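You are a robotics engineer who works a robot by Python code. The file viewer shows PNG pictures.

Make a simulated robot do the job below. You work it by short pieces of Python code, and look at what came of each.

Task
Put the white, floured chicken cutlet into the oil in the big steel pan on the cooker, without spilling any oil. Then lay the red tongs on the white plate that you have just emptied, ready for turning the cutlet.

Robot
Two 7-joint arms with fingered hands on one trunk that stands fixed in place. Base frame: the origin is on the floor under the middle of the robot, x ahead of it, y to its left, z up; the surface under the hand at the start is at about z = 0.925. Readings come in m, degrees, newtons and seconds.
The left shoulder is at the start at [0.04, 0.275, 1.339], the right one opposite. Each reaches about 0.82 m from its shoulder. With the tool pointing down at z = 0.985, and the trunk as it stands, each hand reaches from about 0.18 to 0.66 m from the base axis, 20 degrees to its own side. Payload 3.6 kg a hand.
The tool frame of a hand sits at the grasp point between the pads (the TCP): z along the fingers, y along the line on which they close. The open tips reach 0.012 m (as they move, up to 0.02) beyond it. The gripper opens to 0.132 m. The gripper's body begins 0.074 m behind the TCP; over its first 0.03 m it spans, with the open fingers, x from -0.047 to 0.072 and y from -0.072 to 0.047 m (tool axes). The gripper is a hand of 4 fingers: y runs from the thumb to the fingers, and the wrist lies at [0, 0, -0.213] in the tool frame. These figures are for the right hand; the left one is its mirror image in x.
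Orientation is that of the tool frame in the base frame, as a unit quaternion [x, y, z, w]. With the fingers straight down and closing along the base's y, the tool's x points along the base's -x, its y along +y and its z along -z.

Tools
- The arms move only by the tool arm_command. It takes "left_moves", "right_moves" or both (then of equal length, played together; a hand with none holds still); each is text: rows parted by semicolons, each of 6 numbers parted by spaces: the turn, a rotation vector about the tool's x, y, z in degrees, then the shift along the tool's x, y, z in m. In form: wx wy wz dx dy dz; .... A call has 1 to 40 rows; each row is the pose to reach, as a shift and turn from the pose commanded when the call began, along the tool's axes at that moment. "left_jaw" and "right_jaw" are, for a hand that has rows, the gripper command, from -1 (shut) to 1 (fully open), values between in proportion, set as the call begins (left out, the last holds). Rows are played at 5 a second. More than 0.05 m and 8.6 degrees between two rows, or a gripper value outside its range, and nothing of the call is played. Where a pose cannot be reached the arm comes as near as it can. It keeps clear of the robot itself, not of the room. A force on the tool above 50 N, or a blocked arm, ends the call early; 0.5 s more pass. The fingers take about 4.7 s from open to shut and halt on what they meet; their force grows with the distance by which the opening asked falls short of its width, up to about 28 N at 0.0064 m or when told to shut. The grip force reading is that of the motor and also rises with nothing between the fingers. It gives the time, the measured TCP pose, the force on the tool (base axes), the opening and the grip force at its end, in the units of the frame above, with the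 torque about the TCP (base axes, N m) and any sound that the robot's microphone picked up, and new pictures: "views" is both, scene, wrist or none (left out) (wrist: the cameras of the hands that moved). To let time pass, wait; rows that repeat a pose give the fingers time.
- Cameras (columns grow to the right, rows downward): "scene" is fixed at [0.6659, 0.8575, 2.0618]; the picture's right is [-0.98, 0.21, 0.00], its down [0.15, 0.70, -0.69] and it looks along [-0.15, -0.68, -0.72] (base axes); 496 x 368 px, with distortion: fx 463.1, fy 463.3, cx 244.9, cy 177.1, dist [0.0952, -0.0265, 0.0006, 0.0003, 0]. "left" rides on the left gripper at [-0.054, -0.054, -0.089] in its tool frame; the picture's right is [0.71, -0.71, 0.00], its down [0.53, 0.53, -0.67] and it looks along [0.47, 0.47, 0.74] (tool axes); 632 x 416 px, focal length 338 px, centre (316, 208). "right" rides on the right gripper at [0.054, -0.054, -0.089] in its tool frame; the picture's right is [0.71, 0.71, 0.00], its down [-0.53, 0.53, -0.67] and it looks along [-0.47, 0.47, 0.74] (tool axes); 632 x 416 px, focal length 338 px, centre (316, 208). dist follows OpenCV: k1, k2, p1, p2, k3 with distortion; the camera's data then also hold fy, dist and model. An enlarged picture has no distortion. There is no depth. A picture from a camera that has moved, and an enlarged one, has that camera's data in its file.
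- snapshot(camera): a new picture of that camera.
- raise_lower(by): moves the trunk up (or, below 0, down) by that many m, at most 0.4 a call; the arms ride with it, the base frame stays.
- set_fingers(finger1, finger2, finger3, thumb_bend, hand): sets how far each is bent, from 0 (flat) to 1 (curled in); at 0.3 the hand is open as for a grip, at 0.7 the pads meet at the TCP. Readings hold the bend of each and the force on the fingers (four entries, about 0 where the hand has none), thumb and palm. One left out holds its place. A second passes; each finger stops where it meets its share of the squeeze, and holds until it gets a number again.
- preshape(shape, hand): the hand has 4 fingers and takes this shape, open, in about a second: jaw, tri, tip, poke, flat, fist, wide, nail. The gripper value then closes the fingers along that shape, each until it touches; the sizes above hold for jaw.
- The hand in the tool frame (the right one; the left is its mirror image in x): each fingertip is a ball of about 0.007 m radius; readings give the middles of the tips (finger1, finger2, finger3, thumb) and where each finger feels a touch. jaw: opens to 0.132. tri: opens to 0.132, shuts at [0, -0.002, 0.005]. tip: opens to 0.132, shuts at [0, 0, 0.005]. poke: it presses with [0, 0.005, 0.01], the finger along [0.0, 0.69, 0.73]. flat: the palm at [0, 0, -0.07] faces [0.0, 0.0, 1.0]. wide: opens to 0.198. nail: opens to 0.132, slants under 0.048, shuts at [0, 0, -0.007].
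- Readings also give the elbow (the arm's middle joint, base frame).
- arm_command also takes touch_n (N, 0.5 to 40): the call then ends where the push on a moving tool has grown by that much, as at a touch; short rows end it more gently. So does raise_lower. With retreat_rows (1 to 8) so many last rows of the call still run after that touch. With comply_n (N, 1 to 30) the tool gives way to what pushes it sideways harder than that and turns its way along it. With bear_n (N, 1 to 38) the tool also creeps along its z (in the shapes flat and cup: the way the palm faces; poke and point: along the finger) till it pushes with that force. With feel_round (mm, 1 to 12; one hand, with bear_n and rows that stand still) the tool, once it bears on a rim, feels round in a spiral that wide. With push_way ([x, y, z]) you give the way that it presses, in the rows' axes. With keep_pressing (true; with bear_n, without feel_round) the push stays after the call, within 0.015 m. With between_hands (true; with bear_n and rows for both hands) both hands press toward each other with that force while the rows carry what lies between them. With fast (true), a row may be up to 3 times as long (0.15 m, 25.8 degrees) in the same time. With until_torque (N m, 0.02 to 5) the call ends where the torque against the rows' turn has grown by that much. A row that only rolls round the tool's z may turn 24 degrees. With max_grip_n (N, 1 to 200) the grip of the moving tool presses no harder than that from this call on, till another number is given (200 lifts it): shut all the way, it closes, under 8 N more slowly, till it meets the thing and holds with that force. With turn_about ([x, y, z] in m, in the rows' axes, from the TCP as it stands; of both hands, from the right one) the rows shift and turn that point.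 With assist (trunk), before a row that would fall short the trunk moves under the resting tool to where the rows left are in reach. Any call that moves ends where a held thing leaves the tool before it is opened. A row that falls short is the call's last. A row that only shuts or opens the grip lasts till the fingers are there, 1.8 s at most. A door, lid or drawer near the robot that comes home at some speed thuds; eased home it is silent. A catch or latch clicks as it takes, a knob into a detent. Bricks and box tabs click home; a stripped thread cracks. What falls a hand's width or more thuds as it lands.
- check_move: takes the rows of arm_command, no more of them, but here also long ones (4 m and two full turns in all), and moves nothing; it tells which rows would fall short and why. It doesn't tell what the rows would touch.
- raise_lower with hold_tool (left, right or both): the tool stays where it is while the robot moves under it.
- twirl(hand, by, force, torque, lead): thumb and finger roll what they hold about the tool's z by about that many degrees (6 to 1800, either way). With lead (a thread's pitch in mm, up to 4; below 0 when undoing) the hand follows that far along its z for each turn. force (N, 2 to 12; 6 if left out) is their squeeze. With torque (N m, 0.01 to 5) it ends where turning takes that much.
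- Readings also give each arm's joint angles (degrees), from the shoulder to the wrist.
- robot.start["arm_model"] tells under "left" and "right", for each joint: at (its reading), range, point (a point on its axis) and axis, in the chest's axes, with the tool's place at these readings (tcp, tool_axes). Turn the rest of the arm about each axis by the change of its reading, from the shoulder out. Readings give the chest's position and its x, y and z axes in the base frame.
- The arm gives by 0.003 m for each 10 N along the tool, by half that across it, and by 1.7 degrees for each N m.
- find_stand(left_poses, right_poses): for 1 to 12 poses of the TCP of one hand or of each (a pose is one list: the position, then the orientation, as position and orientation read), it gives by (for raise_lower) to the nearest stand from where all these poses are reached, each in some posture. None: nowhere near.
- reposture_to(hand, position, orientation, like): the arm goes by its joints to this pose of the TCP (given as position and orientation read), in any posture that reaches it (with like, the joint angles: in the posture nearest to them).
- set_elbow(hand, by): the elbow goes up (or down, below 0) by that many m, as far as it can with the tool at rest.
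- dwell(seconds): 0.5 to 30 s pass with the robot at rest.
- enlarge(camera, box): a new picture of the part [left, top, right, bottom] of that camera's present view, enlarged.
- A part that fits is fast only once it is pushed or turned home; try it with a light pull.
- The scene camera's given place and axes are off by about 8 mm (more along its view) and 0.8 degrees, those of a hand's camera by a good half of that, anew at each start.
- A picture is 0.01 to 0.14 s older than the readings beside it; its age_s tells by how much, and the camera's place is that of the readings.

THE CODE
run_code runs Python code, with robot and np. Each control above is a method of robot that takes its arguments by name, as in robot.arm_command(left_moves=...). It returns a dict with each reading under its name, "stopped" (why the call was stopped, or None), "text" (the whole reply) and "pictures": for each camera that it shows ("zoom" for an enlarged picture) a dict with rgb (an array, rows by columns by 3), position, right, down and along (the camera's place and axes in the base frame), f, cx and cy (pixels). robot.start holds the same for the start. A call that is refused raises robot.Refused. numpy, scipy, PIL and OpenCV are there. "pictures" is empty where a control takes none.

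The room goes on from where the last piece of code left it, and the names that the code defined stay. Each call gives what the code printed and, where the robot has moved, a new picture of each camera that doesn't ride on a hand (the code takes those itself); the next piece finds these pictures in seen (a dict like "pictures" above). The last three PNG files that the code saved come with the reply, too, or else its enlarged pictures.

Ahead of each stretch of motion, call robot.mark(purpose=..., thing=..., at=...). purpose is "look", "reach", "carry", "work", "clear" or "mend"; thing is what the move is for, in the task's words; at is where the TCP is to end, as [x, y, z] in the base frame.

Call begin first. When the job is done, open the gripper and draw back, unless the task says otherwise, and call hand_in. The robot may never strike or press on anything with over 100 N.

Request:
begin()

```text
The code runs in /workdir/runs/start0.
t: 0.0
left_position: [0.4161, -0.0356, 1.2284]
left_orientation: [-0.001, 1.0, 0.0, 0.001]
left_ft_force: [-0.6, 0.1, 0.2]
left_torque: [-0.02, 0.01, -0.01]
left_grip_width: 0.1318
left_grip_force: 0.1
left_shape: jaw
left_bend: [0.3, 0.3, 0.3, 0.3]
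left_finger forces: [0.0, 0.0, 0.0, 0.1, 0.0, 0.1]
left_fingertips: [[-0.0736, 0.0003, 0.005], [0.0006, 0.0736, 0.0057], [0.0731, 0.0002, 0.0052], [0.0, -0.0731, 0.0048]]
left_joint angles: [105.9, 21.4, -74.6, 79.5, -73.9, 91.6, -9.8]
left_elbow: [0.3414, 0.2449, 1.4266]
right_position: [0.2691, -0.3199, 1.3139]
right_orientation: [0.001, 1.0, 0.001, 0.001]
right_ft_force: [0.4, -0.2, 0.1]
right_torque: [0.02, -0.02, -0.03]
right_grip_width: 0.132
right_grip_force: 0.1
right_shape: jaw
right_bend: [0.3, 0.3, 0.3, 0.3]
right_finger forces: [0.0, 0.0, 0.1, 0.0, 0.0, 0.1]
right_fingertips: [[0.0718, 0.0, 0.0054], [0.0001, 0.0719, 0.0047], [-0.0718, -0.0001, 0.0048], [0.0001, -0.0733, 0.0043]]
right_joint angles: [-5.3, 128.8, 35.3, 124.7, -43.3, 87.1, 136.5]
right_elbow: [0.0526, -0.5172, 1.5197]
trunk travel left (down, up): [-0.59, 0.085]
chest position: [0.0003, -0.0001, 1.3135]
chest axes: [[1.0, 0.0002, -0.0025], [-0.0002, 1.0, 0.0001], [0.0025, -0.0001, 1.0]]
at 0 s; pictures: scene
```

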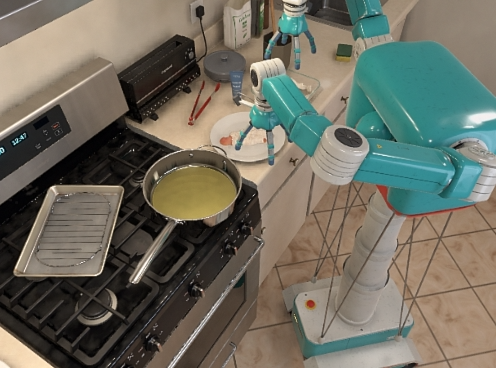

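```python
from PIL import Image
import os
print(robot.start.keys())
print(robot.start['arm_model'])
def save(p,name,scale=1):
    im=Image.fromarray(np.asarray(p['rgb']).astype(np.uint8))
    if scale!=1: im=im.resize((int(im.width*scale),int(im.height*scale)),Image.LANCZOS)
    im.save(name)
z=robot.enlarge(camera='scene',box=[170,50,330,170]); Z1=z['pictures']['zoom']; save(Z1,'z1.png')
print({k:v for k,v in Z1.items() if k!='rgb'}, Z1['rgb'].shape)
l=robot.snapshot(camera='left'); L0=l['pictures']['left']; save(L0,'l0.png')
r=robot.snapshot(camera='right'); R0=r['pictures']['right']; save(R0,'r0.png')
print({k:v for k,v in L0.items() if k!='rgb'})
print({k:v for k,v in R0.items() if k!='rgb'})
```

```text
dict_keys(['stopped', 'text', 't', 'left_position', 'left_orientation', 'left_ft_force', 'left_torque', 'left_grip_width', 'left_grip_force', 'left_shape', 'left_bend', 'left_finger forces', 'left_fingertips', 'left_joint angles', 'left_elbow', 'right_position', 'right_orientation', 'right_ft_force', 'right_torque', 'right_grip_width', 'right_grip_force', 'right_shape', 'right_bend', 'right_finger forces', 'right_fingertips', 'right_joint angles', 'right_elbow', 'trunk travel left (down, up)', 'chest position', 'chest axes', 'pictures', 'arm_model'])
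{'left': {'at': [105.86, 21.39, -74.61, 79.48, -73.88, 91.64, -9.79], 'range': [[-66.0, 170.0], [-23.0, 147.0], [-147.0, 147.0], [2.0, 144.0], [-164.0, 164.0], [-115.0, 115.0], [-172.0, 172.0]], 'point': [[0.0191, 0.2146, 0.0015], [0.0384, 0.2751, 0.026], [0.1282, 0.2741, 0.0524], [0.3375, 0.2427, 0.1135], [0.3808, 0.1569, 0.1245], [0.4142, -0.0359, 0.1305], [0.4145, -0.036, 0.0755]], 'axis': [[0.0002, -0.9554, -0.2955], [-0.2739, -0.2842, 0.9188], [-0.9592, 0.0105, -0.2827], [0.2829, 0.0195, -0.959], [-0.1707, 0.9849, -0.0303], [0.9853, 0.1709, 0.0045], [-0.0047, 0.0009, 1.0]], 'slides': [False, False, False, False, False, False, False], 'tcp': [0.4152, -0.0361, -0.0824], 'tool_axes': [[-1.0, -0.0008, -0.0047], [-0.0008, 1.0, -0.0009], [0.0047, -0.0009, -1.0]]}, 'right': {'at': [-5.3, 128.84, 35.31, 124.69, -43.28, 87.13, 136.46], 'range': [[-66.0, 170.0], [-23.0, 147.0], [-147.0, 147.0], [2.0, 144.0], [-164.0, 164.0], [-115.0, 115.0], [-172.0, 172.0]], 'point': [[0.0191, -0.2145, 0.0015], [0.0172, -0.2825, 0.0016], [0.0204, -0.3555, 0.0602], [0.0529, -0.5158, 0.2078], [0.1315, -0.4622, 0.2248], [0.2665, -0.3207, 0.2157], [0.2668, -0.3206, 0.1607]], 'axis': [[-0.0002, -0.9553, 0.2956], [-0.9958, 0.0273, 0.0875], [0.0336, -0.7793, 0.6257], [-0.506, 0.5266, 0.6831], [0.6895, 0.7228, -0.0465], [-0.7236, 0.6902, -0.0024], [0.0042, 0.001, -1.0]], 'slides': [False, False, False, False, False, False, False], 'tcp': [0.2674, -0.3204, 0.0028], 'tool_axes': [[-1.0, 0.0017, -0.0042], [0.0017, 1.0, 0.001], [0.0042, 0.001, -1.0]]}}
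{'position': array([0.6659, 0.8575, 2.0618]), 'right': array([-0.977,  0.213,  0.   ]), 'down': array([ 0.1534,  0.7038, -0.6936]), 'along': array([-0.1478, -0.6777, -0.7203]), 'f': 1433.6, 'cx': 232.3, 'cy': 390.6, 'age_s': 0.084} (369, 496, 3)
{'position': array([ 0.4708, -0.0901,  1.3174]), 'right': array([-0.7062, -0.708 , -0.001 ]), 'down': array([-0.5279,  0.5255,  0.6672]), 'along': array([-0.4719,  0.4718, -0.7448]), 'f': 338.5, 'cx': 316.0, 'cy': 208.0, 'age_s': 0.051}
{'position': array([ 0.2155, -0.375 ,  1.4022]), 'right': array([-7.055e-01,  7.087e-01, -2.000e-04]), 'down': array([0.5265, 0.5244, 0.6691]), 'along': array([ 0.4743,  0.472 , -0.7431]), 'f': 338.5, 'cx': 316.0, 'cy': 208.0, 'age_s': 0.048}
at 0 s; pictures: z1.png, l0.png, r0.png
```

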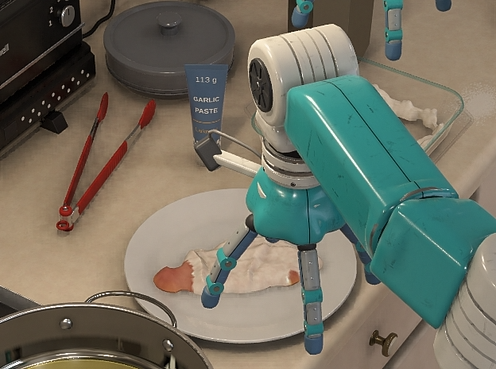

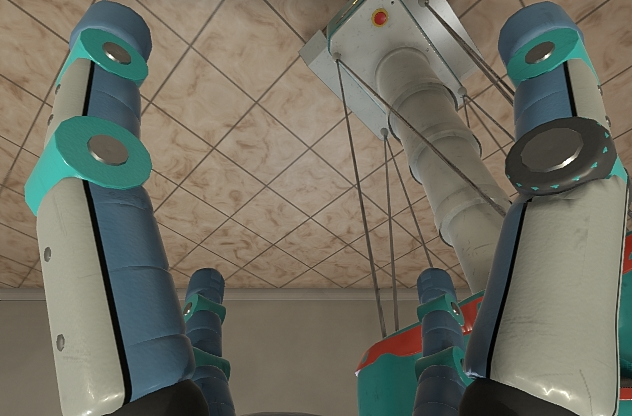

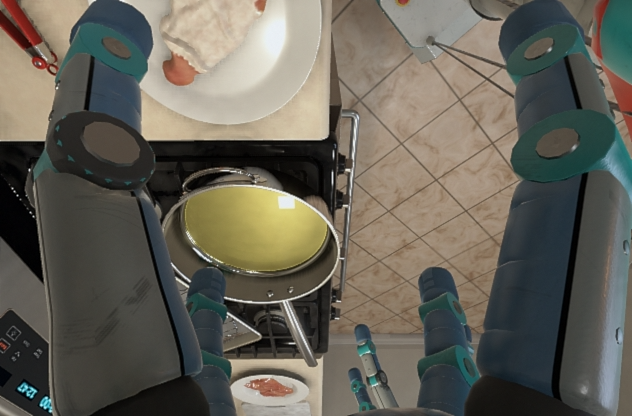

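```python
S0=robot.snapshot(camera='scene')['pictures']['scene']; save(S0,'s0.png',2.5)
print({k:v for k,v in S0.items() if k!='rgb'})
Z2=robot.enlarge(camera='scene',box=[120,130,280,290])['pictures']['zoom']; save(Z2,'z2.png',2)
print({k:v for k,v in Z2.items() if k!='rgb'}, Z2['rgb'].shape)
Z3=robot.enlarge(camera='scene',box=[205,105,295,172])['pictures']['zoom']; save(Z3,'z3.png',2)
print({k:v for k,v in Z3.items() if k!='rgb'}, Z3['rgb'].shape)
```

```text
{'position': array([0.6659, 0.8575, 2.0618]), 'right': array([-0.977,  0.213,  0.   ]), 'down': array([ 0.1534,  0.7038, -0.6936]), 'along': array([-0.1478, -0.6777, -0.7203]), 'f': 463.1, 'cx': 244.9, 'cy': 177.1, 'fy': 463.3, 'dist': array([ 0.0952, -0.0265,  0.0006,  0.0003,  0.    ]), 'model': 'radial', 'age_s': 0.084}
{'position': array([0.6659, 0.8575, 2.0618]), 'right': array([-0.977,  0.213,  0.   ]), 'down': array([ 0.1534,  0.7038, -0.6936]), 'along': array([-0.1478, -0.6777, -0.7203]), 'f': 1073.0, 'cx': 350.9, 'cy': 108.9, 'age_s': 0.084} (369, 496, 3)
{'position': array([0.6659, 0.8575, 2.0618]), 'right': array([-0.977,  0.213,  0.   ]), 'down': array([ 0.1534,  0.7038, -0.6936]), 'along': array([-0.1478, -0.6777, -0.7203]), 'f': 2554.9, 'cx': 219.9, 'cy': 396.9, 'age_s': 0.084} (369, 496, 3)
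at 0 s; pictures: s0.png, z2.png, z3.png
```

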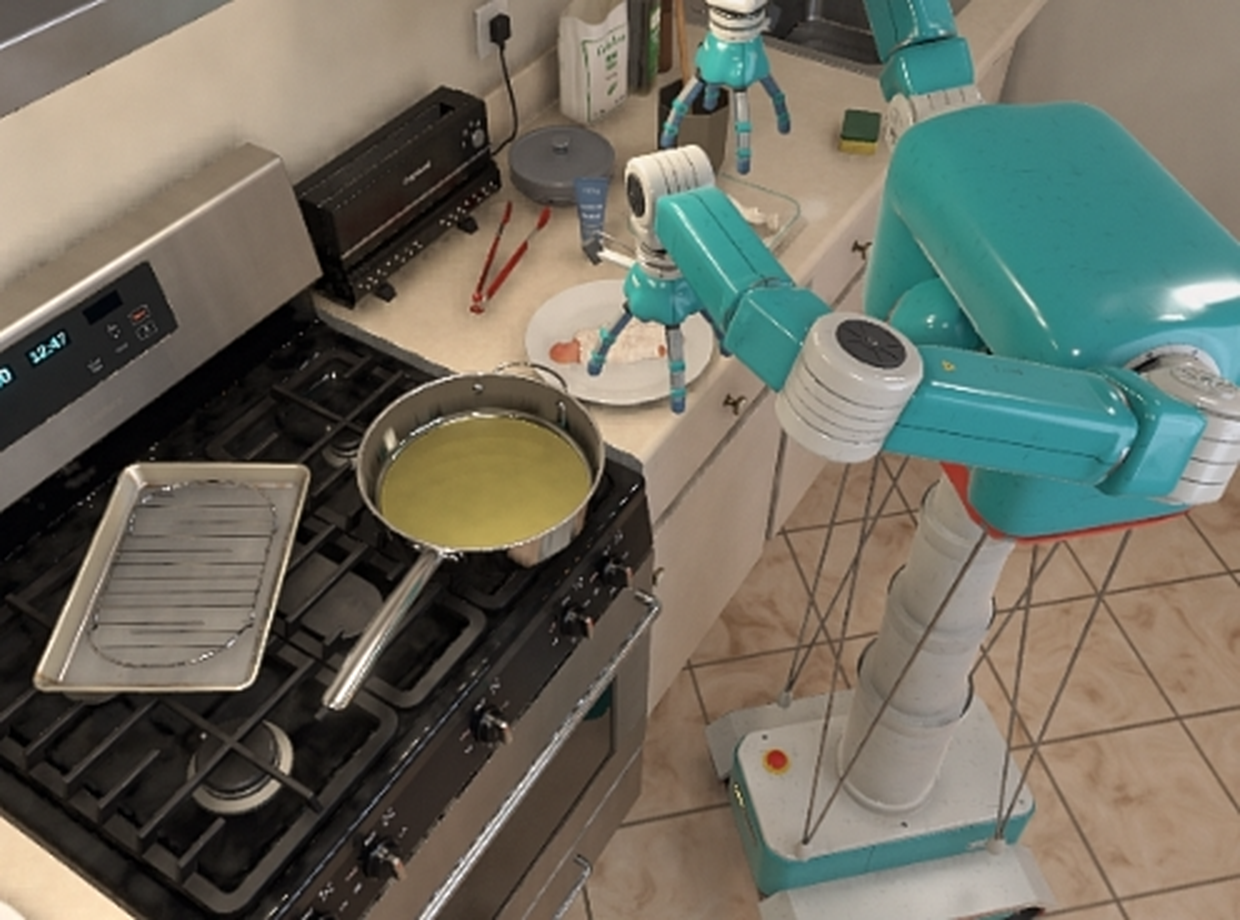

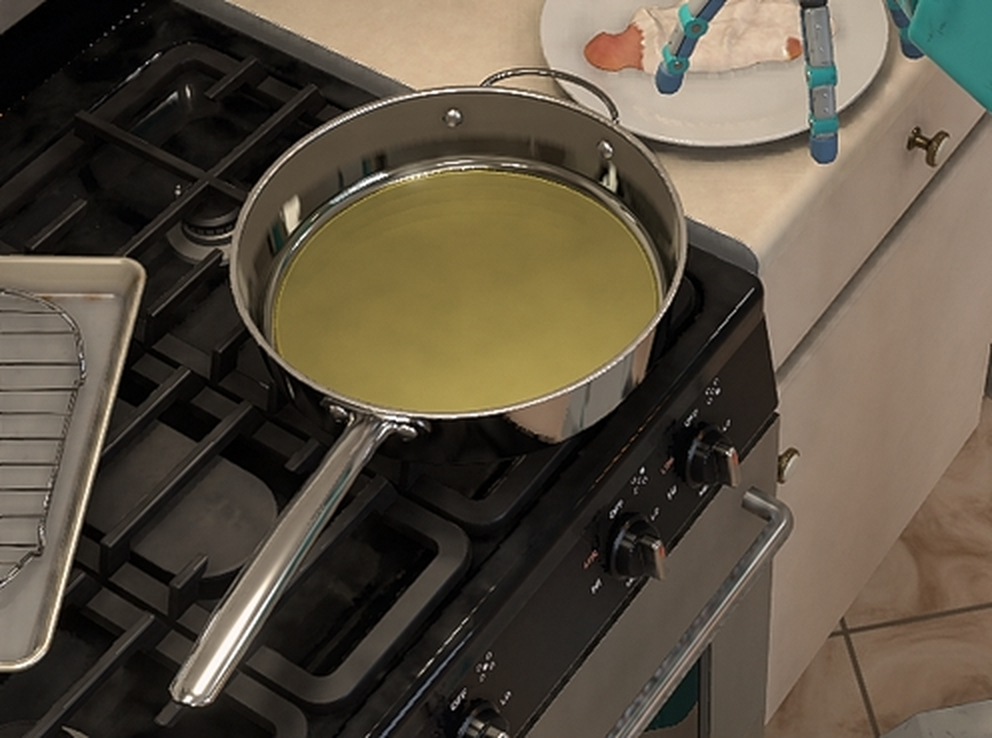

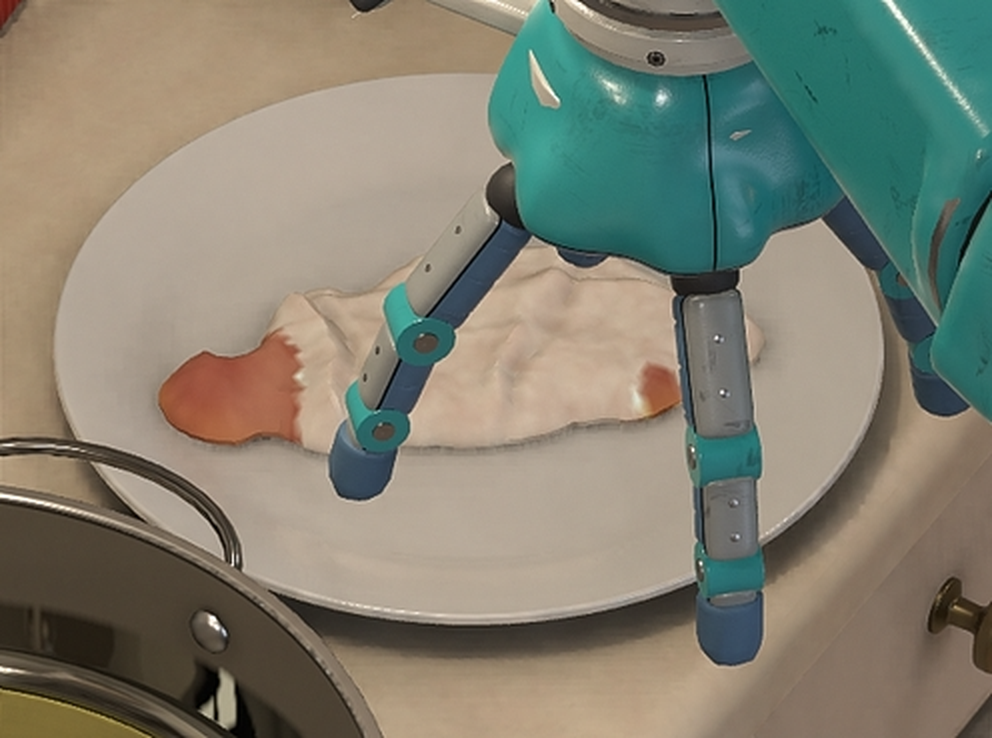

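```python
RZ1=robot.enlarge(camera='right',box=[130,0,340,138])['pictures']['zoom']; save(RZ1,'rz1.png',1.5)
RZ2=robot.enlarge(camera='right',box=[140,160,360,320])['pictures']['zoom']; save(RZ2,'rz2.png',1.5)
Z4=robot.enlarge(camera='scene',box=[170,70,250,130])['pictures']['zoom']; save(Z4,'z4.png',2)
for p in (RZ1,RZ2,Z4): print({k:v for k,v in p.items() if k!='rgb'}, p['rgb'].shape)
```

```text
{'position': array([ 0.2155, -0.375 ,  1.4022]), 'right': array([-7.055e-01,  7.087e-01, -2.000e-04]), 'down': array([0.5265, 0.5244, 0.6691]), 'along': array([ 0.4743,  0.472 , -0.7431]), 'f': 1018.8, 'cx': 559.8, 'cy': 626.0, 'age_s': 0.048} (416, 632, 3)
{'position': array([ 0.2155, -0.375 ,  1.4022]), 'right': array([-7.055e-01,  7.087e-01, -2.000e-04]), 'down': array([0.5265, 0.5244, 0.6691]), 'along': array([ 0.4743,  0.472 , -0.7431]), 'f': 880.2, 'cx': 487.6, 'cy': 124.8, 'age_s': 0.048} (416, 632, 3)
{'position': array([0.6659, 0.8575, 2.0618]), 'right': array([-0.977,  0.213,  0.   ]), 'down': array([ 0.1534,  0.7038, -0.6936]), 'along': array([-0.1478, -0.6777, -0.7203]), 'f': 2865.2, 'cx': 463.0, 'cy': 659.2, 'age_s': 0.084} (369, 496, 3)
at 0 s; pictures: rz1.png, rz2.png, z4.png
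```

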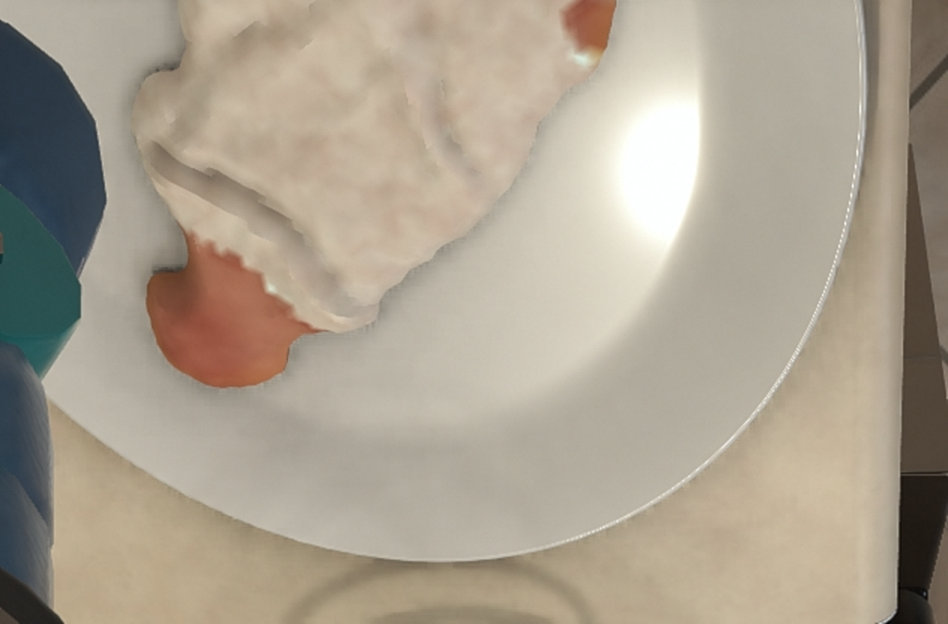

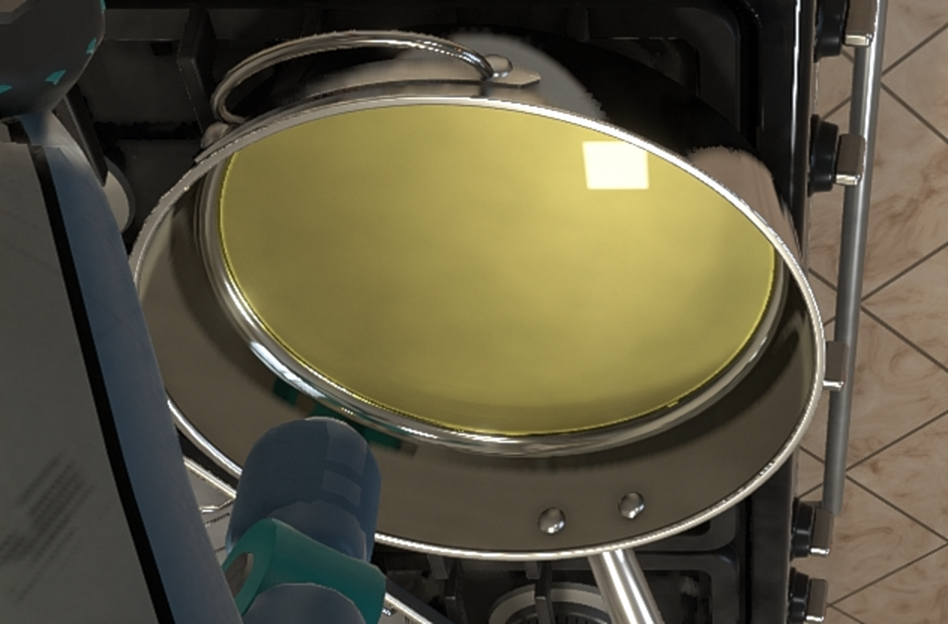

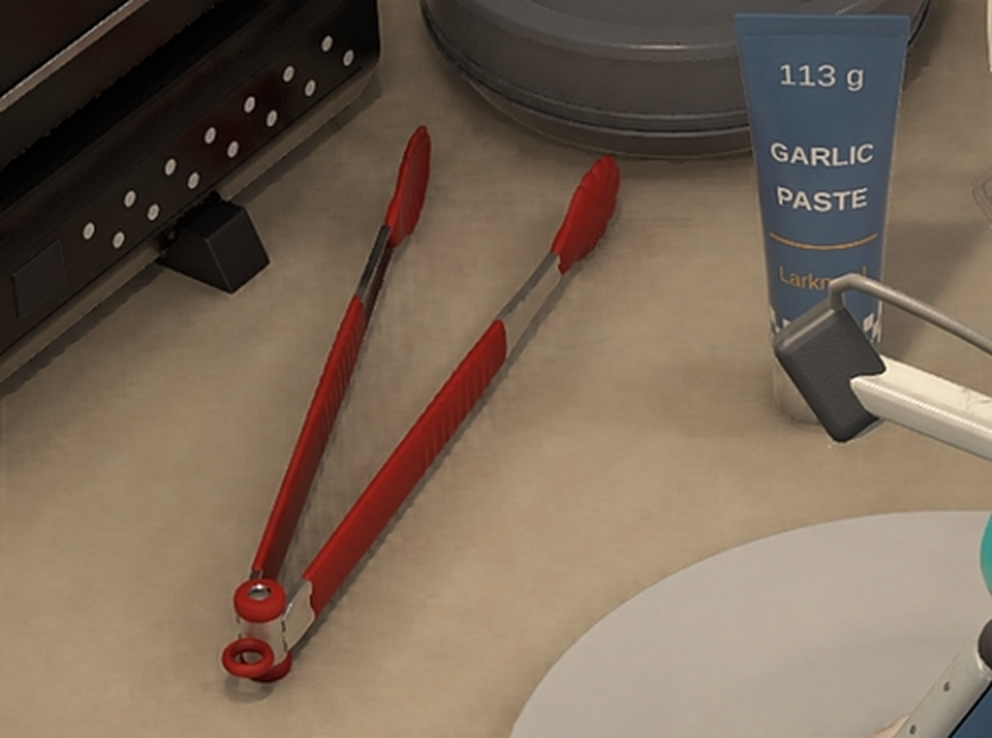

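```python
import cv2
from scipy.spatial.transform import Rotation as Rot
from scipy.optimize import least_squares
np.set_printoptions(precision=4,suppress=True)
def ray(p,u,v,s=1):
    u=(u+0.5)/s-0.5; v=(v+0.5)/s-0.5
    if 'dist' in p:
        K=np.array([[p['f'],0,p['cx']],[0,p['fy'],p['cy']],[0,0,1]])
        x,y=cv2.undistortPoints(np.array([[[u,v]]],float),K,np.array(p['dist']))[0,0]
    else:
        x=(u-p['cx'])/p['f']; y=(v-p['cy'])/p['f']
    d=np.array(p['along'])+x*np.array(p['right'])+y*np.array(p['down'])
    return np.array(p['position']),d/np.linalg.norm(d)
def onz(p,u,v,z,s=1):
    o,d=ray(p,u,v,s); return o+d*(z-o[2])/d[2]
def proj(p,X,s=1):
    X=np.atleast_2d(X)-np.array(p['position'])
    zc=X@np.array(p['along']); x=X@np.array(p['right'])/zc; y=X@np.array(p['down'])/zc
    fy=p.get('fy',p['f'])
    if 'dist' in p:
        k1,k2,p1,p2,k3=p['dist']; r2=x*x+y*y; g=1+k1*r2+k2*r2*r2
        x,y=x*g+2*p1*x*y+p2*(r2+2*x*x), y*g+p1*(r2+2*y*y)+2*p2*x*y
    return (np.c_[p['cx']+p['f']*x,p['cy']+fy*y]+0.5)*s-0.5
def tri(*rays):
    A=np.zeros((3,3)); b=np.zeros(3)
    for o,d in rays:
        M=np.eye(3)-np.outer(d,d); A+=M; b+=M@o
    X=np.linalg.solve(A,b)
    return X,[round(float(np.linalg.norm(np.cross(X-o,d))),4) for o,d in rays]
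print('white spot at red patch',tri(ray(RZ1,580,58,1.5),ray(Z3,638,406,2)))
print('white spot near tip',tri(ray(RZ1,271,288,1.5),ray(Z3,302,378,2)))
print('ring',tri(ray(R0,52,70),ray(Z4,247,655,2)))
print('hinge',tri(ray(R0,38,62),ray(Z4,260,592,2)))
def circfit(obs,z0):
    def res(q):
        out=[]
        for p,s,pts in obs:
            for u,v in pts:
                X=onz(p,u,v,q[2],s); out.append(np.hypot(X[0]-q[0],X[1]-q[1])-q[3])
        return np.array(out)
    p,s,pts=obs[0]; c=np.mean([onz(p,u,v,z0,s) for u,v in pts],0)
    r=least_squares(res,[c[0],c[1],z0,0.12]); return r.x,np.abs(r.fun).max()
plate_s=[(54,340),(100,210),(200,128),(300,88),(440,73),(884,340),(850,465),(780,540),(600,609),(470,624),(330,605),(100,470)]
plate_r=[(50,402),(200,504),(330,549),(450,562),(600,528),(740,435),(820,310),(866,120),(861,10)]
print('plate',circfit([(Z3,2,plate_s),(RZ1,1.5,plate_r)],0.95))
rim_s=[(233,270),(260,185),(330,122),(400,96),(470,89),(560,102),(640,150),(684,240),(660,320),(580,385),(500,411),(430,416),(330,395),(265,345)]
rim_r=[(133,270),(175,190),(260,130),(340,106),(430,100),(540,112),(660,152),(760,222),(821,350),(790,445),(700,515),(600,548),(500,555),(400,543),(220,462),(175,412)]
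print('rim',circfit([(Z2,2,rim_s),(RZ2,1.5,rim_r)],1.02))
oil_s=[(277,320),(300,250),(360,198),(420,175),(480,170),(560,183),(625,225),(657,290)]
oil_r=[(221,210),(235,275),(290,345),(380,405),(500,432),(620,420),(710,380),(772,280)]
print('oil',circfit([(Z2,2,oil_s),(RZ2,1.5,oil_r)],0.97))
# check scene camera by fingertips
st=robot.start
for h in ('left','right'):
    R=Rot.from_quat(st[h+'_orientation']).as_matrix()
    T=np.array(st[h+'_position'])+np.array(st[h+'_fingertips'])@R.T
    print(h,T,proj(Z3,T,2) if h=='left' else proj(Z1,T))
```

```text
white spot at red patch (array([ 0.3345, -0.3552,  0.9417]), [0.0005, 0.0005])
white spot near tip (array([ 0.4413, -0.3821,  0.9505]), [0.0007, 0.0007])
ring (array([ 0.5789, -0.5074,  0.9475]), [0.0008, 0.0008])
hinge (array([ 0.5717, -0.5203,  0.9598]), [0.0015, 0.0015])
plate (array([ 0.382 , -0.3962,  0.9489,  0.1391]), np.float64(0.002572748614296211))
rim (array([ 0.6141, -0.1363,  1.0202,  0.15  ]), np.float64(0.0035899612317750462))
oil (array([ 0.6132, -0.1365,  0.9576,  0.1302]), np.float64(0.003480530046576724))
left [[ 0.4897 -0.0352  1.2235]
 [ 0.4154  0.038   1.2227]
 [ 0.343  -0.0355  1.2231]
 [ 0.4163 -0.1087  1.2236]] [[365.8265 488.6329]
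 [740.1041 652.5668]
 [949.3918 402.8495]
 [590.59   254.1832]]
right [[ 0.1973 -0.3197  1.3084]
 [ 0.2692 -0.248   1.3093]
 [ 0.3409 -0.3201  1.3092]
 [ 0.2689 -0.3932  1.3095]] [[442.8563   6.378 ]
 [393.8954  53.9239]
 [301.1616  22.2307]
 [352.5846 -24.4893]]
at 0 s; pictures: none, as the robot has not moved
```

```python
from PIL import ImageDraw
def ortho(p,z,x0,x1,y0,y1,res=0.0004,step=0.02):
    # picture: x to the right, y up
    xs=np.arange(x0,x1,res); ys=np.arange(y1,y0,-res)
    XX,YY=np.meshgrid(xs,ys); P=np.c_[XX.ravel(),YY.ravel(),np.full(XX.size,z)]
    uv=proj(p,P).astype(np.float32)
    im=cv2.remap(np.asarray(p['rgb']).astype(np.uint8),uv[:,0].reshape(XX.shape),uv[:,1].reshape(XX.shape),cv2.INTER_CUBIC)
    im=Image.fromarray(im); d=ImageDraw.Draw(im,'RGBA')
    for x in np.arange(np.ceil(x0/step)*step,x1,step):
        d.line([((x-x0)/res,0),((x-x0)/res,im.height)],fill=(0,0,255,60)); d.text(((x-x0)/res+2,2),'%.2f'%x,fill=(255,255,0,255))
    for y in np.arange(np.ceil(y0/step)*step,y1,step):
        d.line([(0,(y1-y)/res),(im.width,(y1-y)/res)],fill=(0,0,255,60)); d.text((2,(y1-y)/res+2),'%.2f'%y,fill=(255,255,0,255))
    return im
def hcat(ims):
    o=Image.new('RGB',(sum(i.width for i in ims),max(i.height for i in ims))); x=0
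    for i in ims: o.paste(i,(x,0)); x+=i.width
    return o
hcat([ortho(Z3,0.94,0.23,0.53,-0.55,-0.25),ortho(RZ1,0.94,0.23,0.53,-0.55,-0.25)]).save('o1.png')
Z5=robot.enlarge(camera='scene',box=[110,20,350,200])['pictures']['zoom']
ortho(Z5,0.935,0.1,0.85,-1.0,-0.2,res=0.0008,step=0.05).save('o2.png')
for nm,uv,z in [('tipL',(422,130),0.94),('tipR',(608,160),0.94),('hinge top',(260,592),0.957),('hinge bot',(265,668),0.925),('tube base',(820,395),0.925)]:
    print(nm,onz(Z4,*uv,z,2))
def quat_down(yaw,tilt=0,tdir=0):
    # tool y points along yaw+90deg; tilt leans the fingers toward azimuth tdir
    R=Rot.from_euler('z',yaw,degrees=True)*Rot.from_quat([0,1,0,0])
    a=np.radians(tdir); ax=np.array([np.sin(a),-np.cos(a),0])
    return (Rot.from_rotvec(ax*np.radians(tilt))*R)
print(quat_down(0,20,0).as_matrix())
for P in ([0.382,-0.39,0.94],[0.60,-0.14,0.97],[0.60,-0.14,1.08],[0.54,-0.6,0.94]):
    try: print(P,robot.find_stand(right_poses=[P+list(quat_down(0).as_quat())])['text'])
    except Exception as e: print(e)
```

```text
tipL [ 0.4837 -0.7821  0.94  ]
tipR [ 0.4251 -0.7514  0.94  ]
hinge top [ 0.5722 -0.5259  0.957 ]
hinge bot [ 0.573  -0.5287  0.925 ]
tube base [ 0.3775 -0.628   0.925 ]
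[[-0.9397  0.      0.342 ]
 [ 0.      1.      0.    ]
 [-0.342   0.     -0.9397]]
[0.382, -0.39, 0.94] by: 0.0
[0.6, -0.14, 0.97] by: None
[0.6, -0.14, 1.08] by: None
[0.54, -0.6, 0.94] by: None
at 0 s; pictures: scene, o1.png, o2.png
```

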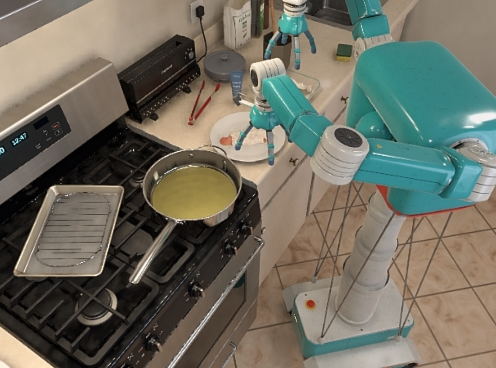

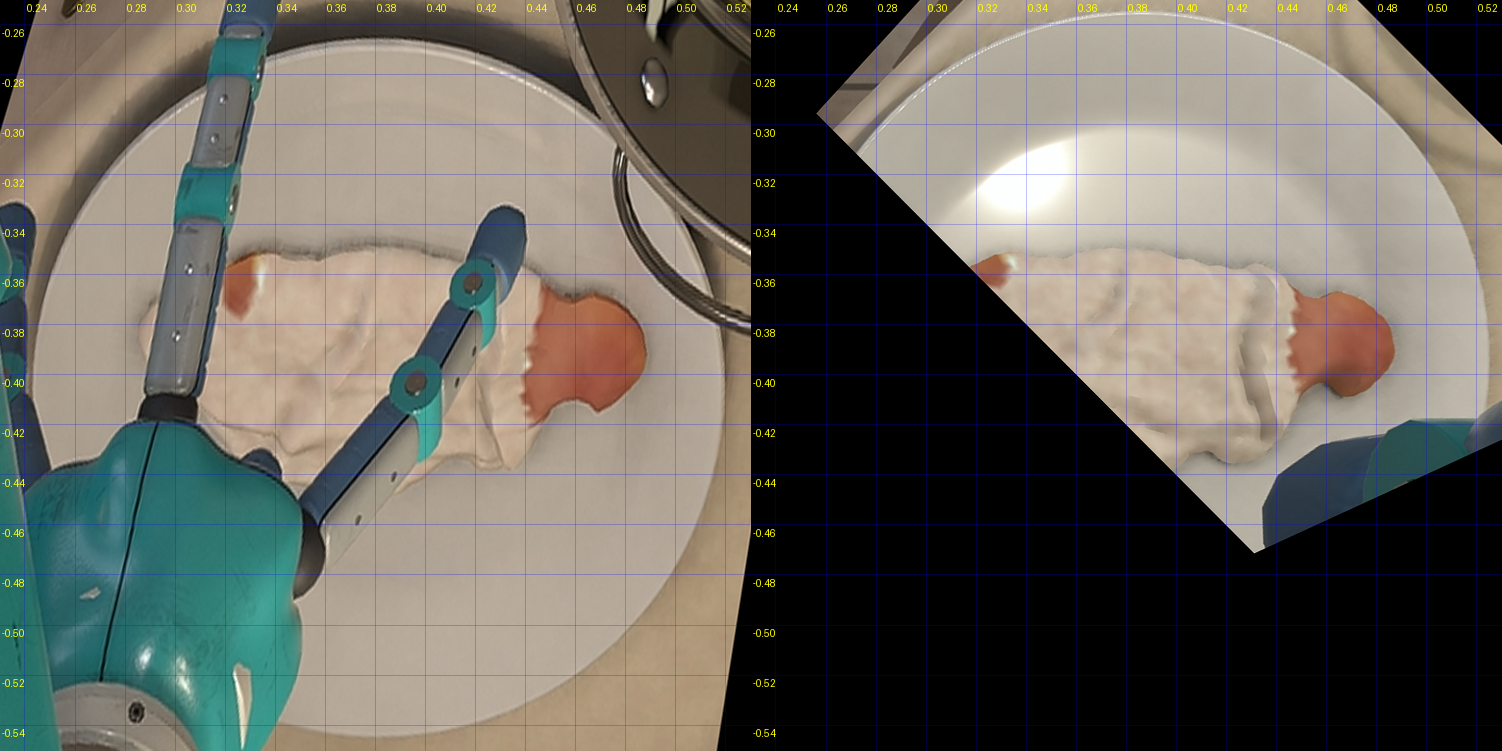

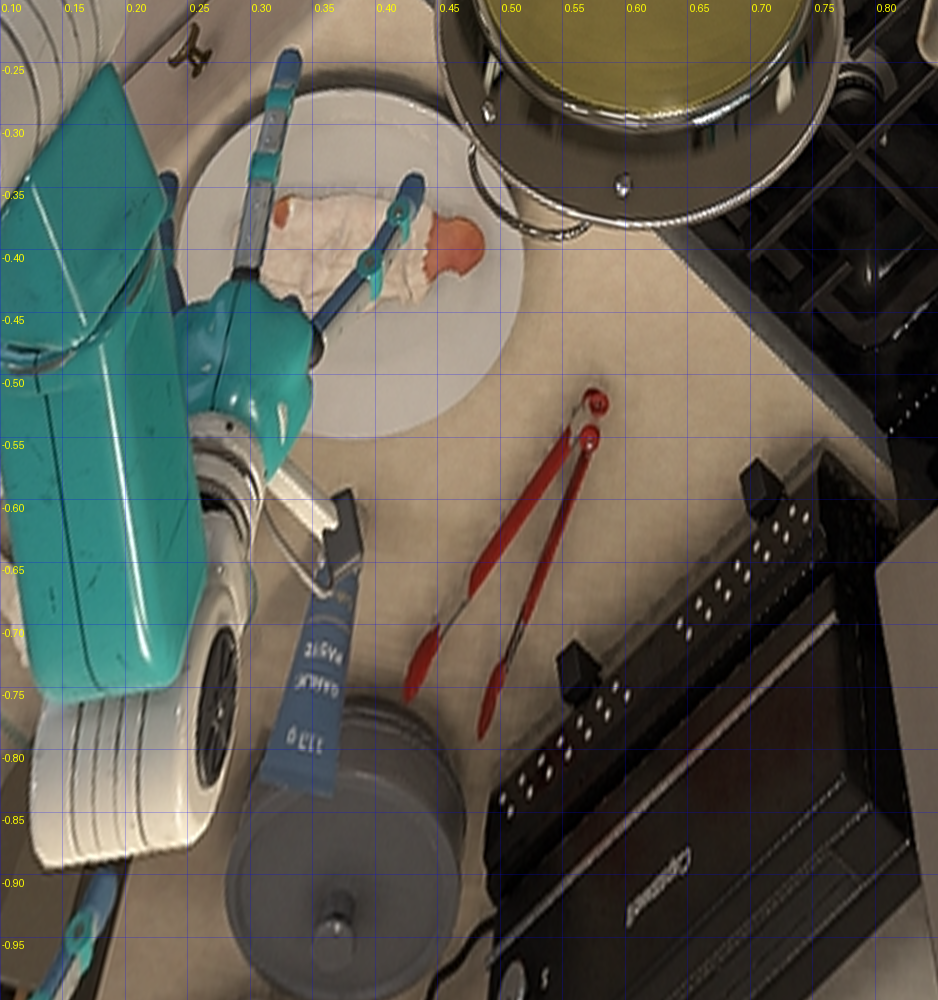

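```python
for P,td in (([0.382,-0.39,0.94],0),([0.60,-0.14,0.97],15),([0.54,-0.6,0.94],-33)):
    for tilt in (0,10,20):
        out=[]
        for yaw in range(-180,180,30):
            t=robot.find_stand(right_poses=[P+list(quat_down(yaw,tilt,td).as_quat())])
            out.append((yaw,t['by']))
        print(P,tilt,out)
```

```text
[0.382, -0.39, 0.94] 0 [(-180, 0.0), (-150, 0.0), (-120, 0.0), (-90, 0.0), (-60, 0.0), (-30, 0.0), (0, 0.0), (30, 0.0), (60, 0.0), (90, 0.0), (120, 0.0), (150, 0.0)]
[0.382, -0.39, 0.94] 10 [(-180, 0.0), (-150, 0.0), (-120, 0.0), (-90, 0.0), (-60, 0.0), (-30, 0.0), (0, 0.0), (30, 0.0), (60, 0.0), (90, 0.0), (120, 0.0), (150, 0.0)]
[0.382, -0.39, 0.94] 20 [(-180, 0.0), (-150, 0.0), (-120, 0.0), (-90, 0.0), (-60, 0.0), (-30, 0.0), (0, 0.0), (30, 0.0), (60, 0.0), (90, 0.0), (120, 0.0), (150, 0.0)]
[0.6, -0.14, 0.97] 0 [(-180, None), (-150, None), (-120, None), (-90, None), (-60, None), (-30, None), (0, None), (30, None), (60, None), (90, None), (120, None), (150, None)]
[0.6, -0.14, 0.97] 10 [(-180, -0.1), (-150, -0.1), (-120, -0.1), (-90, -0.1), (-60, -0.1), (-30, -0.1), (0, -0.1), (30, -0.1), (60, -0.1), (90, -0.1), (120, -0.1), (150, -0.1)]
[0.6, -0.14, 0.97] 20 [(-180, -0.2), (-150, -0.2), (-120, -0.2), (-90, -0.2), (-60, -0.2), (-30, -0.2), (0, -0.2), (30, -0.2), (60, -0.2), (90, -0.2), (120, -0.2), (150, -0.2)]
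[0.54, -0.6, 0.94] 0 [(-180, None), (-150, None), (-120, None), (-90, None), (-60, None), (-30, None), (0, None), (30, None), (60, None), (90, None), (120, None), (150, None)]
[0.54, -0.6, 0.94] 10 [(-180, -0.2), (-150, -0.2), (-120, -0.2), (-90, -0.2), (-60, -0.2), (-30, -0.2), (0, -0.2), (30, -0.2), (60, -0.2), (90, -0.2), (120, -0.2), (150, -0.2)]
[0.54, -0.6, 0.94] 20 [(-180, -0.2), (-150, -0.2), (-120, -0.2), (-90, -0.2), (-60, -0.2), (-30, -0.2), (0, -0.2), (30, -0.2), (60, -0.2), (90, -0.2), (120, -0.2), (150, -0.2)]
at 0 s; pictures: scene
```

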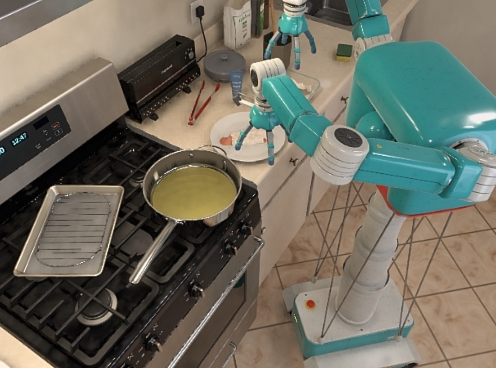

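```python
AM=robot.start['arm_model']
def fk(q,h='right',chest=None,axes=None):
    m=AM[h]; R=np.eye(3); t=np.zeros(3); pts=[]
    for i in range(7):
        a=R@np.array(m['axis'][i]); a/=np.linalg.norm(a); p=R@np.array(m['point'][i])+t; pts.append(p)
        Ri=Rot.from_rotvec(a*np.radians(q[i]-m['at'][i])).as_matrix()
        R=Ri@R; t=Ri@(t-p)+p
    tcp=R@np.array(m['tcp'])+t; Rt=R@np.array(m['tool_axes']).T
    c=np.array(robot.start['chest position'] if chest is None else chest); A=np.array(robot.start['chest axes'] if axes is None else axes).T
    return c+A@tcp, A@Rt, c+np.array(pts)@A.T
print(fk(st['right_joint angles']))
CP=np.array(st['right_position']); CR=Rot.from_quat(st['right_orientation'])
def rows(poses,P0=None,R0_=None):
    P0=CP if P0 is None else P0; R0_=CR if R0_ is None else R0_
    out=[]
    for P,R in poses:
        w=(R0_.inv()*R).as_rotvec(degrees=True); d=R0_.inv().apply(np.array(P)-P0)
        out.append(' '.join('%.3f'%x for x in w)+' '+' '.join('%.5f'%x for x in d))
    return '; '.join(out)
for P,td in (([0.60,-0.15,0.97],15),([0.57,-0.16,0.97],15),([0.54,-0.6,0.94],-33)):
    for tilt in (-10,0,10,20,30):
        t=robot.check_move(right_moves=rows([([0.38,-0.39,1.08],quat_down(0)),(P,quat_down(0,tilt,td))]))
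        print(P,tilt,t['text'])
```

```text
(array([ 0.2679, -0.3205,  1.3155]), array([[-1.    ,  0.0022,  0.0021],
       [ 0.0022,  1.    ,  0.0018],
       [-0.0021,  0.0018, -1.    ]]), array([[ 0.0194, -0.2146,  1.3149],
       [ 0.0176, -0.2826,  1.315 ],
       [ 0.0209, -0.3556,  1.3736],
       [ 0.0538, -0.5161,  1.521 ],
       [ 0.1324, -0.4625,  1.5378],
       [ 0.2674, -0.3209,  1.5284],
       [ 0.2676, -0.3208,  1.4734]]))
[0.6, -0.15, 0.97] -10 right hand would fall short: row 2 (row 2: joint 1, 2 at its end (1 is at the shoulder); short by 0.308 m and 10.0 degrees; the last pose is in reach with the trunk moved by -0.2 m; with assist the robot looks for a place from which the rows are in reach)
right fingertips at the last pose, as now bent (base frame): [[0.528, -0.151, 0.978], [0.598, -0.079, 0.962], [0.67, -0.151, 0.954], [0.599, -0.224, 0.969]]
[0.6, -0.15, 0.97] 0 right hand would fall short: row 2 (row 2: joint 1, 2 at its end (1 is at the shoulder); short by 0.304 m and 0.0 degrees; another posture of the arm reaches the last pose; with assist the robot looks for a place from which the rows are in reach)
right fingertips at the last pose, as now bent (base frame): [[0.528, -0.151, 0.966], [0.6, -0.079, 0.966], [0.672, -0.151, 0.966], [0.6, -0.224, 0.966]]
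[0.6, -0.15, 0.97] 10 right hand would fall short: row 2 (row 2: joint 1, 2 at its end (1 is at the shoulder); short by 0.301 m and 9.0 degrees; another posture of the arm reaches the last pose; with assist the robot looks for a place from which the rows are in reach)
right fingertips at the last pose, as now bent (base frame): [[0.529, -0.15, 0.954], [0.6, -0.079, 0.969], [0.671, -0.151, 0.978], [0.601, -0.224, 0.963]]
[0.6, -0.15, 0.97] 20 right hand would fall short: row 2 (row 2: joint 1, 2 at its end (1 is at the shoulder); short by 0.293 m and 17.0 degrees; another posture of the arm reaches the last pose; with assist the robot looks for a place from which the rows are in reach)
right fingertips at the last pose, as now bent (base frame): [[0.533, -0.149, 0.942], [0.6, -0.079, 0.972], [0.669, -0.151, 0.99], [0.602, -0.223, 0.96]]
[0.6, -0.15, 0.97] 30 right hand would fall short: row 2 (row 2: joint 1, 2 at its end (1 is at the shoulder); short by 0.288 m and 25.0 degrees; another posture of the arm reaches the last pose; with assist the robot looks for a place from which the rows are in reach)
right fingertips at the last pose, as now bent (base frame): [[0.539, -0.148, 0.932], [0.6, -0.079, 0.976], [0.665, -0.153, 1.001], [0.604, -0.223, 0.957]]
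[0.57, -0.16, 0.97] -10 right hand would fall short: row 2 (row 2: joint 1, 2 at its end (1 is at the shoulder); short by 0.282 m and 9.0 degrees; another posture of the arm reaches the last pose; with assist the robot looks for a place from which the rows are in reach)
right fingertips at the last pose, as now bent (base frame): [[0.498, -0.161, 0.978], [0.568, -0.089, 0.962], [0.64, -0.161, 0.954], [0.569, -0.234, 0.969]]
[0.57, -0.16, 0.97] 0 right hand would fall short: row 2 (row 2: joint 1, 2 at its end (1 is at the shoulder); short by 0.279 m and 0.0 degrees; another posture of the arm reaches the last pose; with assist the robot looks for a place from which the rows are in reach)
right fingertips at the last pose, as now bent (base frame): [[0.498, -0.161, 0.966], [0.569, -0.089, 0.966], [0.642, -0.161, 0.966], [0.57, -0.234, 0.966]]
[0.57, -0.16, 0.97] 10 right hand would fall short: row 2 (row 2: joint 1, 2 at its end (1 is at the shoulder); short by 0.272 m and 8.0 degrees; another posture of the arm reaches the last pose; with assist the robot looks for a place from which the rows are in reach)
right fingertips at the last pose, as now bent (base frame): [[0.499, -0.16, 0.954], [0.57, -0.089, 0.969], [0.641, -0.161, 0.978], [0.571, -0.234, 0.963]]
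[0.57, -0.16, 0.97] 20 right hand would fall short: row 2 (row 2: joint 1, 2 at its end (1 is at the shoulder); short by 0.267 m and 16.0 degrees; another posture of the arm reaches the last pose; with assist the robot looks for a place from which the rows are in reach)
right fingertips at the last pose, as now bent (base frame): [[0.503, -0.159, 0.942], [0.57, -0.089, 0.972], [0.639, -0.161, 0.99], [0.572, -0.233, 0.96]]
[0.57, -0.16, 0.97] 30 right hand would fall short: row 2 (row 2: joint 1, 2 at its end (1 is at the shoulder); short by 0.261 m and 24.0 degrees; another posture of the arm reaches the last pose; with assist the robot looks for a place from which the rows are in reach)
right fingertips at the last pose, as now bent (base frame): [[0.509, -0.158, 0.932], [0.57, -0.089, 0.976], [0.635, -0.163, 1.001], [0.574, -0.233, 0.957]]
[0.54, -0.6, 0.94] -10 right hand would fall short: row 2 (row 2: joint 1, 2 at its end (1 is at the shoulder); short by 0.235 m and 8.0 degrees; no clear posture reaches the last pose from here; it does with the tool turned by [-21.0, -21.0, 1.0] degrees about the base axes; with assist the robot looks for a place from which the rows are in reach)
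right fingertips at the last pose, as now bent (base frame): [[0.468, -0.601, 0.947], [0.539, -0.529, 0.943], [0.61, -0.6, 0.926], [0.538, -0.673, 0.929]]
[0.54, -0.6, 0.94] 0 right hand would fall short: row 2 (row 2: joint 1, 2 at its end (1 is at the shoulder); short by 0.227 m and 0.0 degrees; the last pose is in reach with the trunk moved by -0.1 m; with assist the robot looks for a place from which the rows are in reach)
right fingertips at the last pose, as now bent (base frame): [[0.468, -0.601, 0.936], [0.54, -0.529, 0.936], [0.612, -0.601, 0.936], [0.54, -0.674, 0.936]]
[0.54, -0.6, 0.94] 10 right hand would fall short: row 2 (row 2: joint 1, 2 at its end (1 is at the shoulder); short by 0.218 m and 8.0 degrees; another posture of the arm reaches the last pose; with assist the robot looks for a place from which the rows are in reach)
right fingertips at the last pose, as now bent (base frame): [[0.469, -0.602, 0.926], [0.541, -0.53, 0.929], [0.612, -0.601, 0.947], [0.54, -0.674, 0.943]]
[0.54, -0.6, 0.94] 20 right hand would fall short: row 2 (row 2: joint 1, 2 at its end (1 is at the shoulder); short by 0.208 m and 13.0 degrees; another posture of the arm reaches the last pose; with assist the robot looks for a place from which the rows are in reach)
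right fingertips at the last pose, as now bent (base frame): [[0.472, -0.604, 0.916], [0.543, -0.531, 0.923], [0.61, -0.6, 0.957], [0.539, -0.674, 0.95]]
[0.54, -0.6, 0.94] 30 right hand would fall short: row 2 (row 2: joint 1, 2 at its end (1 is at the shoulder); short by 0.198 m and 20.0 degrees; another posture of the arm reaches the last pose; with assist the robot looks for a place from which the rows are in reach)
right fingertips at the last pose, as now bent (base frame): [[0.476, -0.607, 0.907], [0.546, -0.533, 0.917], [0.607, -0.598, 0.967], [0.537, -0.672, 0.957]]
at 0 s; pictures: scene
```

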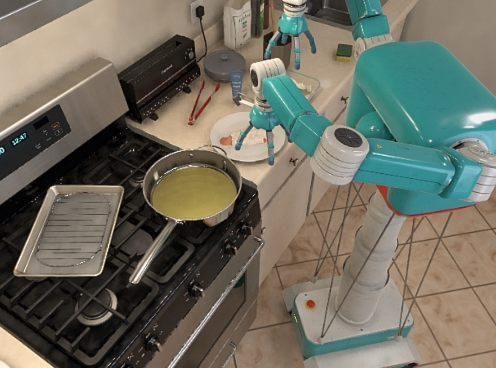

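```python
def ik(P,R,q0,h='right',w=0.002,chest=None,axes=None):
    lo,hi=np.array(AM[h]['range']).T; q0=np.clip(np.array(q0,float),lo+1,hi-1)
    def res(q):
        p,Rt,_=fk(q,h,chest,axes)
        return np.r_[(p-P)*100,Rot.from_matrix(Rt@R.as_matrix().T).as_rotvec()*20,w*(q-q0)]
    r=least_squares(res,q0,bounds=(lo,hi)); p,Rt,pts=fk(r.x,h,chest,axes)
    return r.x,np.linalg.norm(p-P),pts
np.set_printoptions(precision=3,suppress=True,linewidth=160)
for P,R in (([0.378,-0.395,1.08],quat_down(0)),([0.378,-0.395,0.94],quat_down(0)),([0.58,-0.16,0.97],quat_down(0)),([0.53,-0.6,0.94],quat_down(0,8,-33))):
    print(P)
    for q0 in (st['right_joint angles'],[106,21,-75,80,-74,92,0],[90,50,-70,80,-70,90,0],[90,50,70,80,70,90,0],[90,50,70,80,-70,90,0],[90,50,-70,80,70,90,0],[60,50,-50,80,-50,90,100],[120,70,-90,80,-50,90,100]):
        q,e,pts=ik(np.array(P),R,q0); print('  ',np.round(q),round(e,4),pts[3])
```

```text
[0.378, -0.395, 1.08]
   [-55. 144.  31. 110. -61.  46. 121.] 0.0 [ 0.179 -0.484  1.483]
   [ 82.  89. -94. 118. -85.  68. 133.] 0.0 [ 0.163 -0.558  1.397]
   [ 72.  89. -82. 118. -87.  72. 134.] 0.0 [ 0.159 -0.563  1.379]
   [ 86. -22. 100. 118. 101.  98.  10.] 0.0 [ 0.3   -0.118  1.261]
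   [122.   2. 147. 116.  79.  54.  10.] 0.0 [ 0.309 -0.167  1.457]
   [ 82.  89. -94. 118. -85.  68. 133.] 0.0 [ 0.163 -0.558  1.397]
   [ 49.  85. -53. 117. -91.  83. 134.] 0.0 [ 0.151 -0.571  1.329]
   [  95.   88. -110.  118.  -83.   63.  133.] 0.0 [ 0.169 -0.549  1.421]
[0.378, -0.395, 0.94]
   [-66. 147.  23. 113. -77.  21. 131.] 0.0567 [ 0.203 -0.483  1.452]
   [  57.   77.  -86.  108. -102.   59.  137.] 0.0 [ 0.19  -0.553  1.306]
   [  49.   76.  -75.  108. -104.   64.  135.] 0.0 [ 0.178 -0.557  1.285]
   [ 77. -23. 114. 108. 115.  81.  13.] 0.0 [ 0.287 -0.127  1.212]
   [ 99.  -5. 147. 107. 101.  54.   4.] 0.0 [ 0.334 -0.169  1.328]
   [  64.   77.  -95.  108. -100.   55.  137.] 0.0 [ 0.199 -0.548  1.322]
   [  37.   73.  -59.  108. -108.   72.  133.] 0.0 [ 0.161 -0.559  1.252]
   [  76.   76. -111.  108.  -97.   48.  139.] 0.0 [ 0.218 -0.535  1.349]
[0.58, -0.16, 0.97]
   [-66. 147.  48. 111. -78.  24. 143.] 0.2036 [ 0.207 -0.474  1.46 ]
   [ 80.  24. -92.  47. -82.  70. 128.] 0.0 [ 0.347 -0.303  1.278]
   [ 78.  24. -87.  47. -87.  72. 128.] 0.0 [ 0.345 -0.306  1.27 ]
   [ 83. -21. 101.  47. 101.  78.  77.] 0.0 [ 0.3   -0.125  1.246]
   [ 98. -12. 147.  47.  63.  62.  80.] 0.0 [ 0.32  -0.139  1.308]
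   [  98.   13. -147.   47.  -20.   51.  110.] 0.0 [ 0.35  -0.235  1.342]
   [ 75.  24. -79.  47. -93.  75. 128.] 0.0 [ 0.343 -0.308  1.258]
   [  86.   23. -108.   47.  -66.   63.  126.] 0.0 [ 0.351 -0.291  1.303]
[0.53, -0.6, 0.94]
   [  46.   54.  -36.   39. -114.   72.   78.] 0.0001 [ 0.237 -0.493  1.212]
   [ 61.  60. -88.  39. -74.  57.  79.] 0.0 [ 0.254 -0.498  1.266]
   [ 59.  60. -83.  39. -78.  58.  79.] 0.0 [ 0.251 -0.499  1.261]
   [ 68.  24. 110.  39. 105.  68.  35.] 0.0 [ 0.319 -0.376  1.227]
   [ 78.  32. 147.  39.  67.  55.  36.] 0.0 [ 0.325 -0.394  1.274]
   [  78.   53. -147.   39.  -16.   45.   63.] 0.0 [ 0.291 -0.462  1.303]
   [ 55.  59. -71.  39. -87.  62.  80.] 0.0 [ 0.246 -0.501  1.249]
   [  66.   60. -103.   39.  -61.   53.   77.] 0.0 [ 0.262 -0.493  1.279]
at 0 s; pictures: none, as the robot has not moved
```

```python
Ppre=np.array([0.378,-0.405,1.06]); Rg=quat_down(45)
for q0 in ([60,86,-70,117,-89,77,89],[72,89,-85,118,-87,72,89]):
    q1,e,pts=ik(Ppre,Rg,q0); print(q1,e,pts[3])
    qa=np.array(st['right_joint angles'])
    for s in np.linspace(0,1,9):
        p,R,pts=fk(qa+(q1-qa)*s); print('   ',p,R[:,2],pts[3])
Z6=robot.enlarge(camera='scene',box=[180,190,270,260])['pictures']['zoom']; save(Z6,'z6.png',2)
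RZ3=robot.enlarge(camera='right',box=[150,0,270,90])['pictures']['zoom']; save(RZ3,'rz3.png',1.5)
RZ4=robot.enlarge(camera='right',box=[0,0,120,90])['pictures']['zoom']; save(RZ4,'rz4.png',1.5)
```

```text
[ 58.884  87.677 -69.904 116.183 -90.536  74.069  87.188] 3.5440640779008353e-07 [ 0.153 -0.569  1.352]
    [ 0.268 -0.32   1.316] [ 0.002  0.002 -1.   ] [ 0.054 -0.516  1.521]
    [ 0.289 -0.358  1.301] [ 0.054  0.039 -0.998] [ 0.043 -0.536  1.498]
    [ 0.306 -0.39   1.279] [ 0.087  0.071 -0.994] [ 0.04  -0.553  1.472]
    [ 0.322 -0.413  1.248] [ 0.101  0.097 -0.99 ] [ 0.044 -0.567  1.445]
    [ 0.336 -0.427  1.212] [ 0.097  0.114 -0.989] [ 0.055 -0.577  1.419]
    [ 0.349 -0.43   1.172] [ 0.079  0.117 -0.99 ] [ 0.073 -0.583  1.395]
    [ 0.361 -0.425  1.132] [ 0.052  0.102 -0.993] [ 0.096 -0.583  1.375]
    [ 0.37  -0.415  1.094] [ 0.023  0.064 -0.998] [ 0.124 -0.579  1.36 ]
    [ 0.378 -0.405  1.06 ] [-0. -0. -1.] [ 0.153 -0.569  1.352]
[ 71.006  88.727 -85.022 116.363 -88.49   68.996  87.159] 3.5603238312861455e-07 [ 0.159 -0.564  1.375]
    [ 0.268 -0.32   1.316] [ 0.002  0.002 -1.   ] [ 0.054 -0.516  1.521]
    [ 0.29  -0.359  1.301] [ 0.058  0.047 -0.997] [ 0.041 -0.536  1.499]
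    [ 0.308 -0.39   1.278] [ 0.094  0.088 -0.992] [ 0.037 -0.553  1.473]
    [ 0.324 -0.412  1.246] [ 0.109  0.121 -0.987] [ 0.042 -0.567  1.446]
    [ 0.339 -0.423  1.208] [ 0.105  0.143 -0.984] [ 0.055 -0.577  1.421]
    [ 0.353 -0.424  1.168] [ 0.084  0.147 -0.985] [ 0.075 -0.581  1.4  ]
    [ 0.364 -0.418  1.128] [ 0.054  0.128 -0.99 ] [ 0.1   -0.581  1.384]
    [ 0.372 -0.41   1.092] [ 0.023  0.08  -0.997] [ 0.129 -0.575  1.376]
    [ 0.378 -0.405  1.06 ] [-0.  0. -1.] [ 0.159 -0.564  1.375]
at 0 s; pictures: z6.png, rz3.png, rz4.png
```

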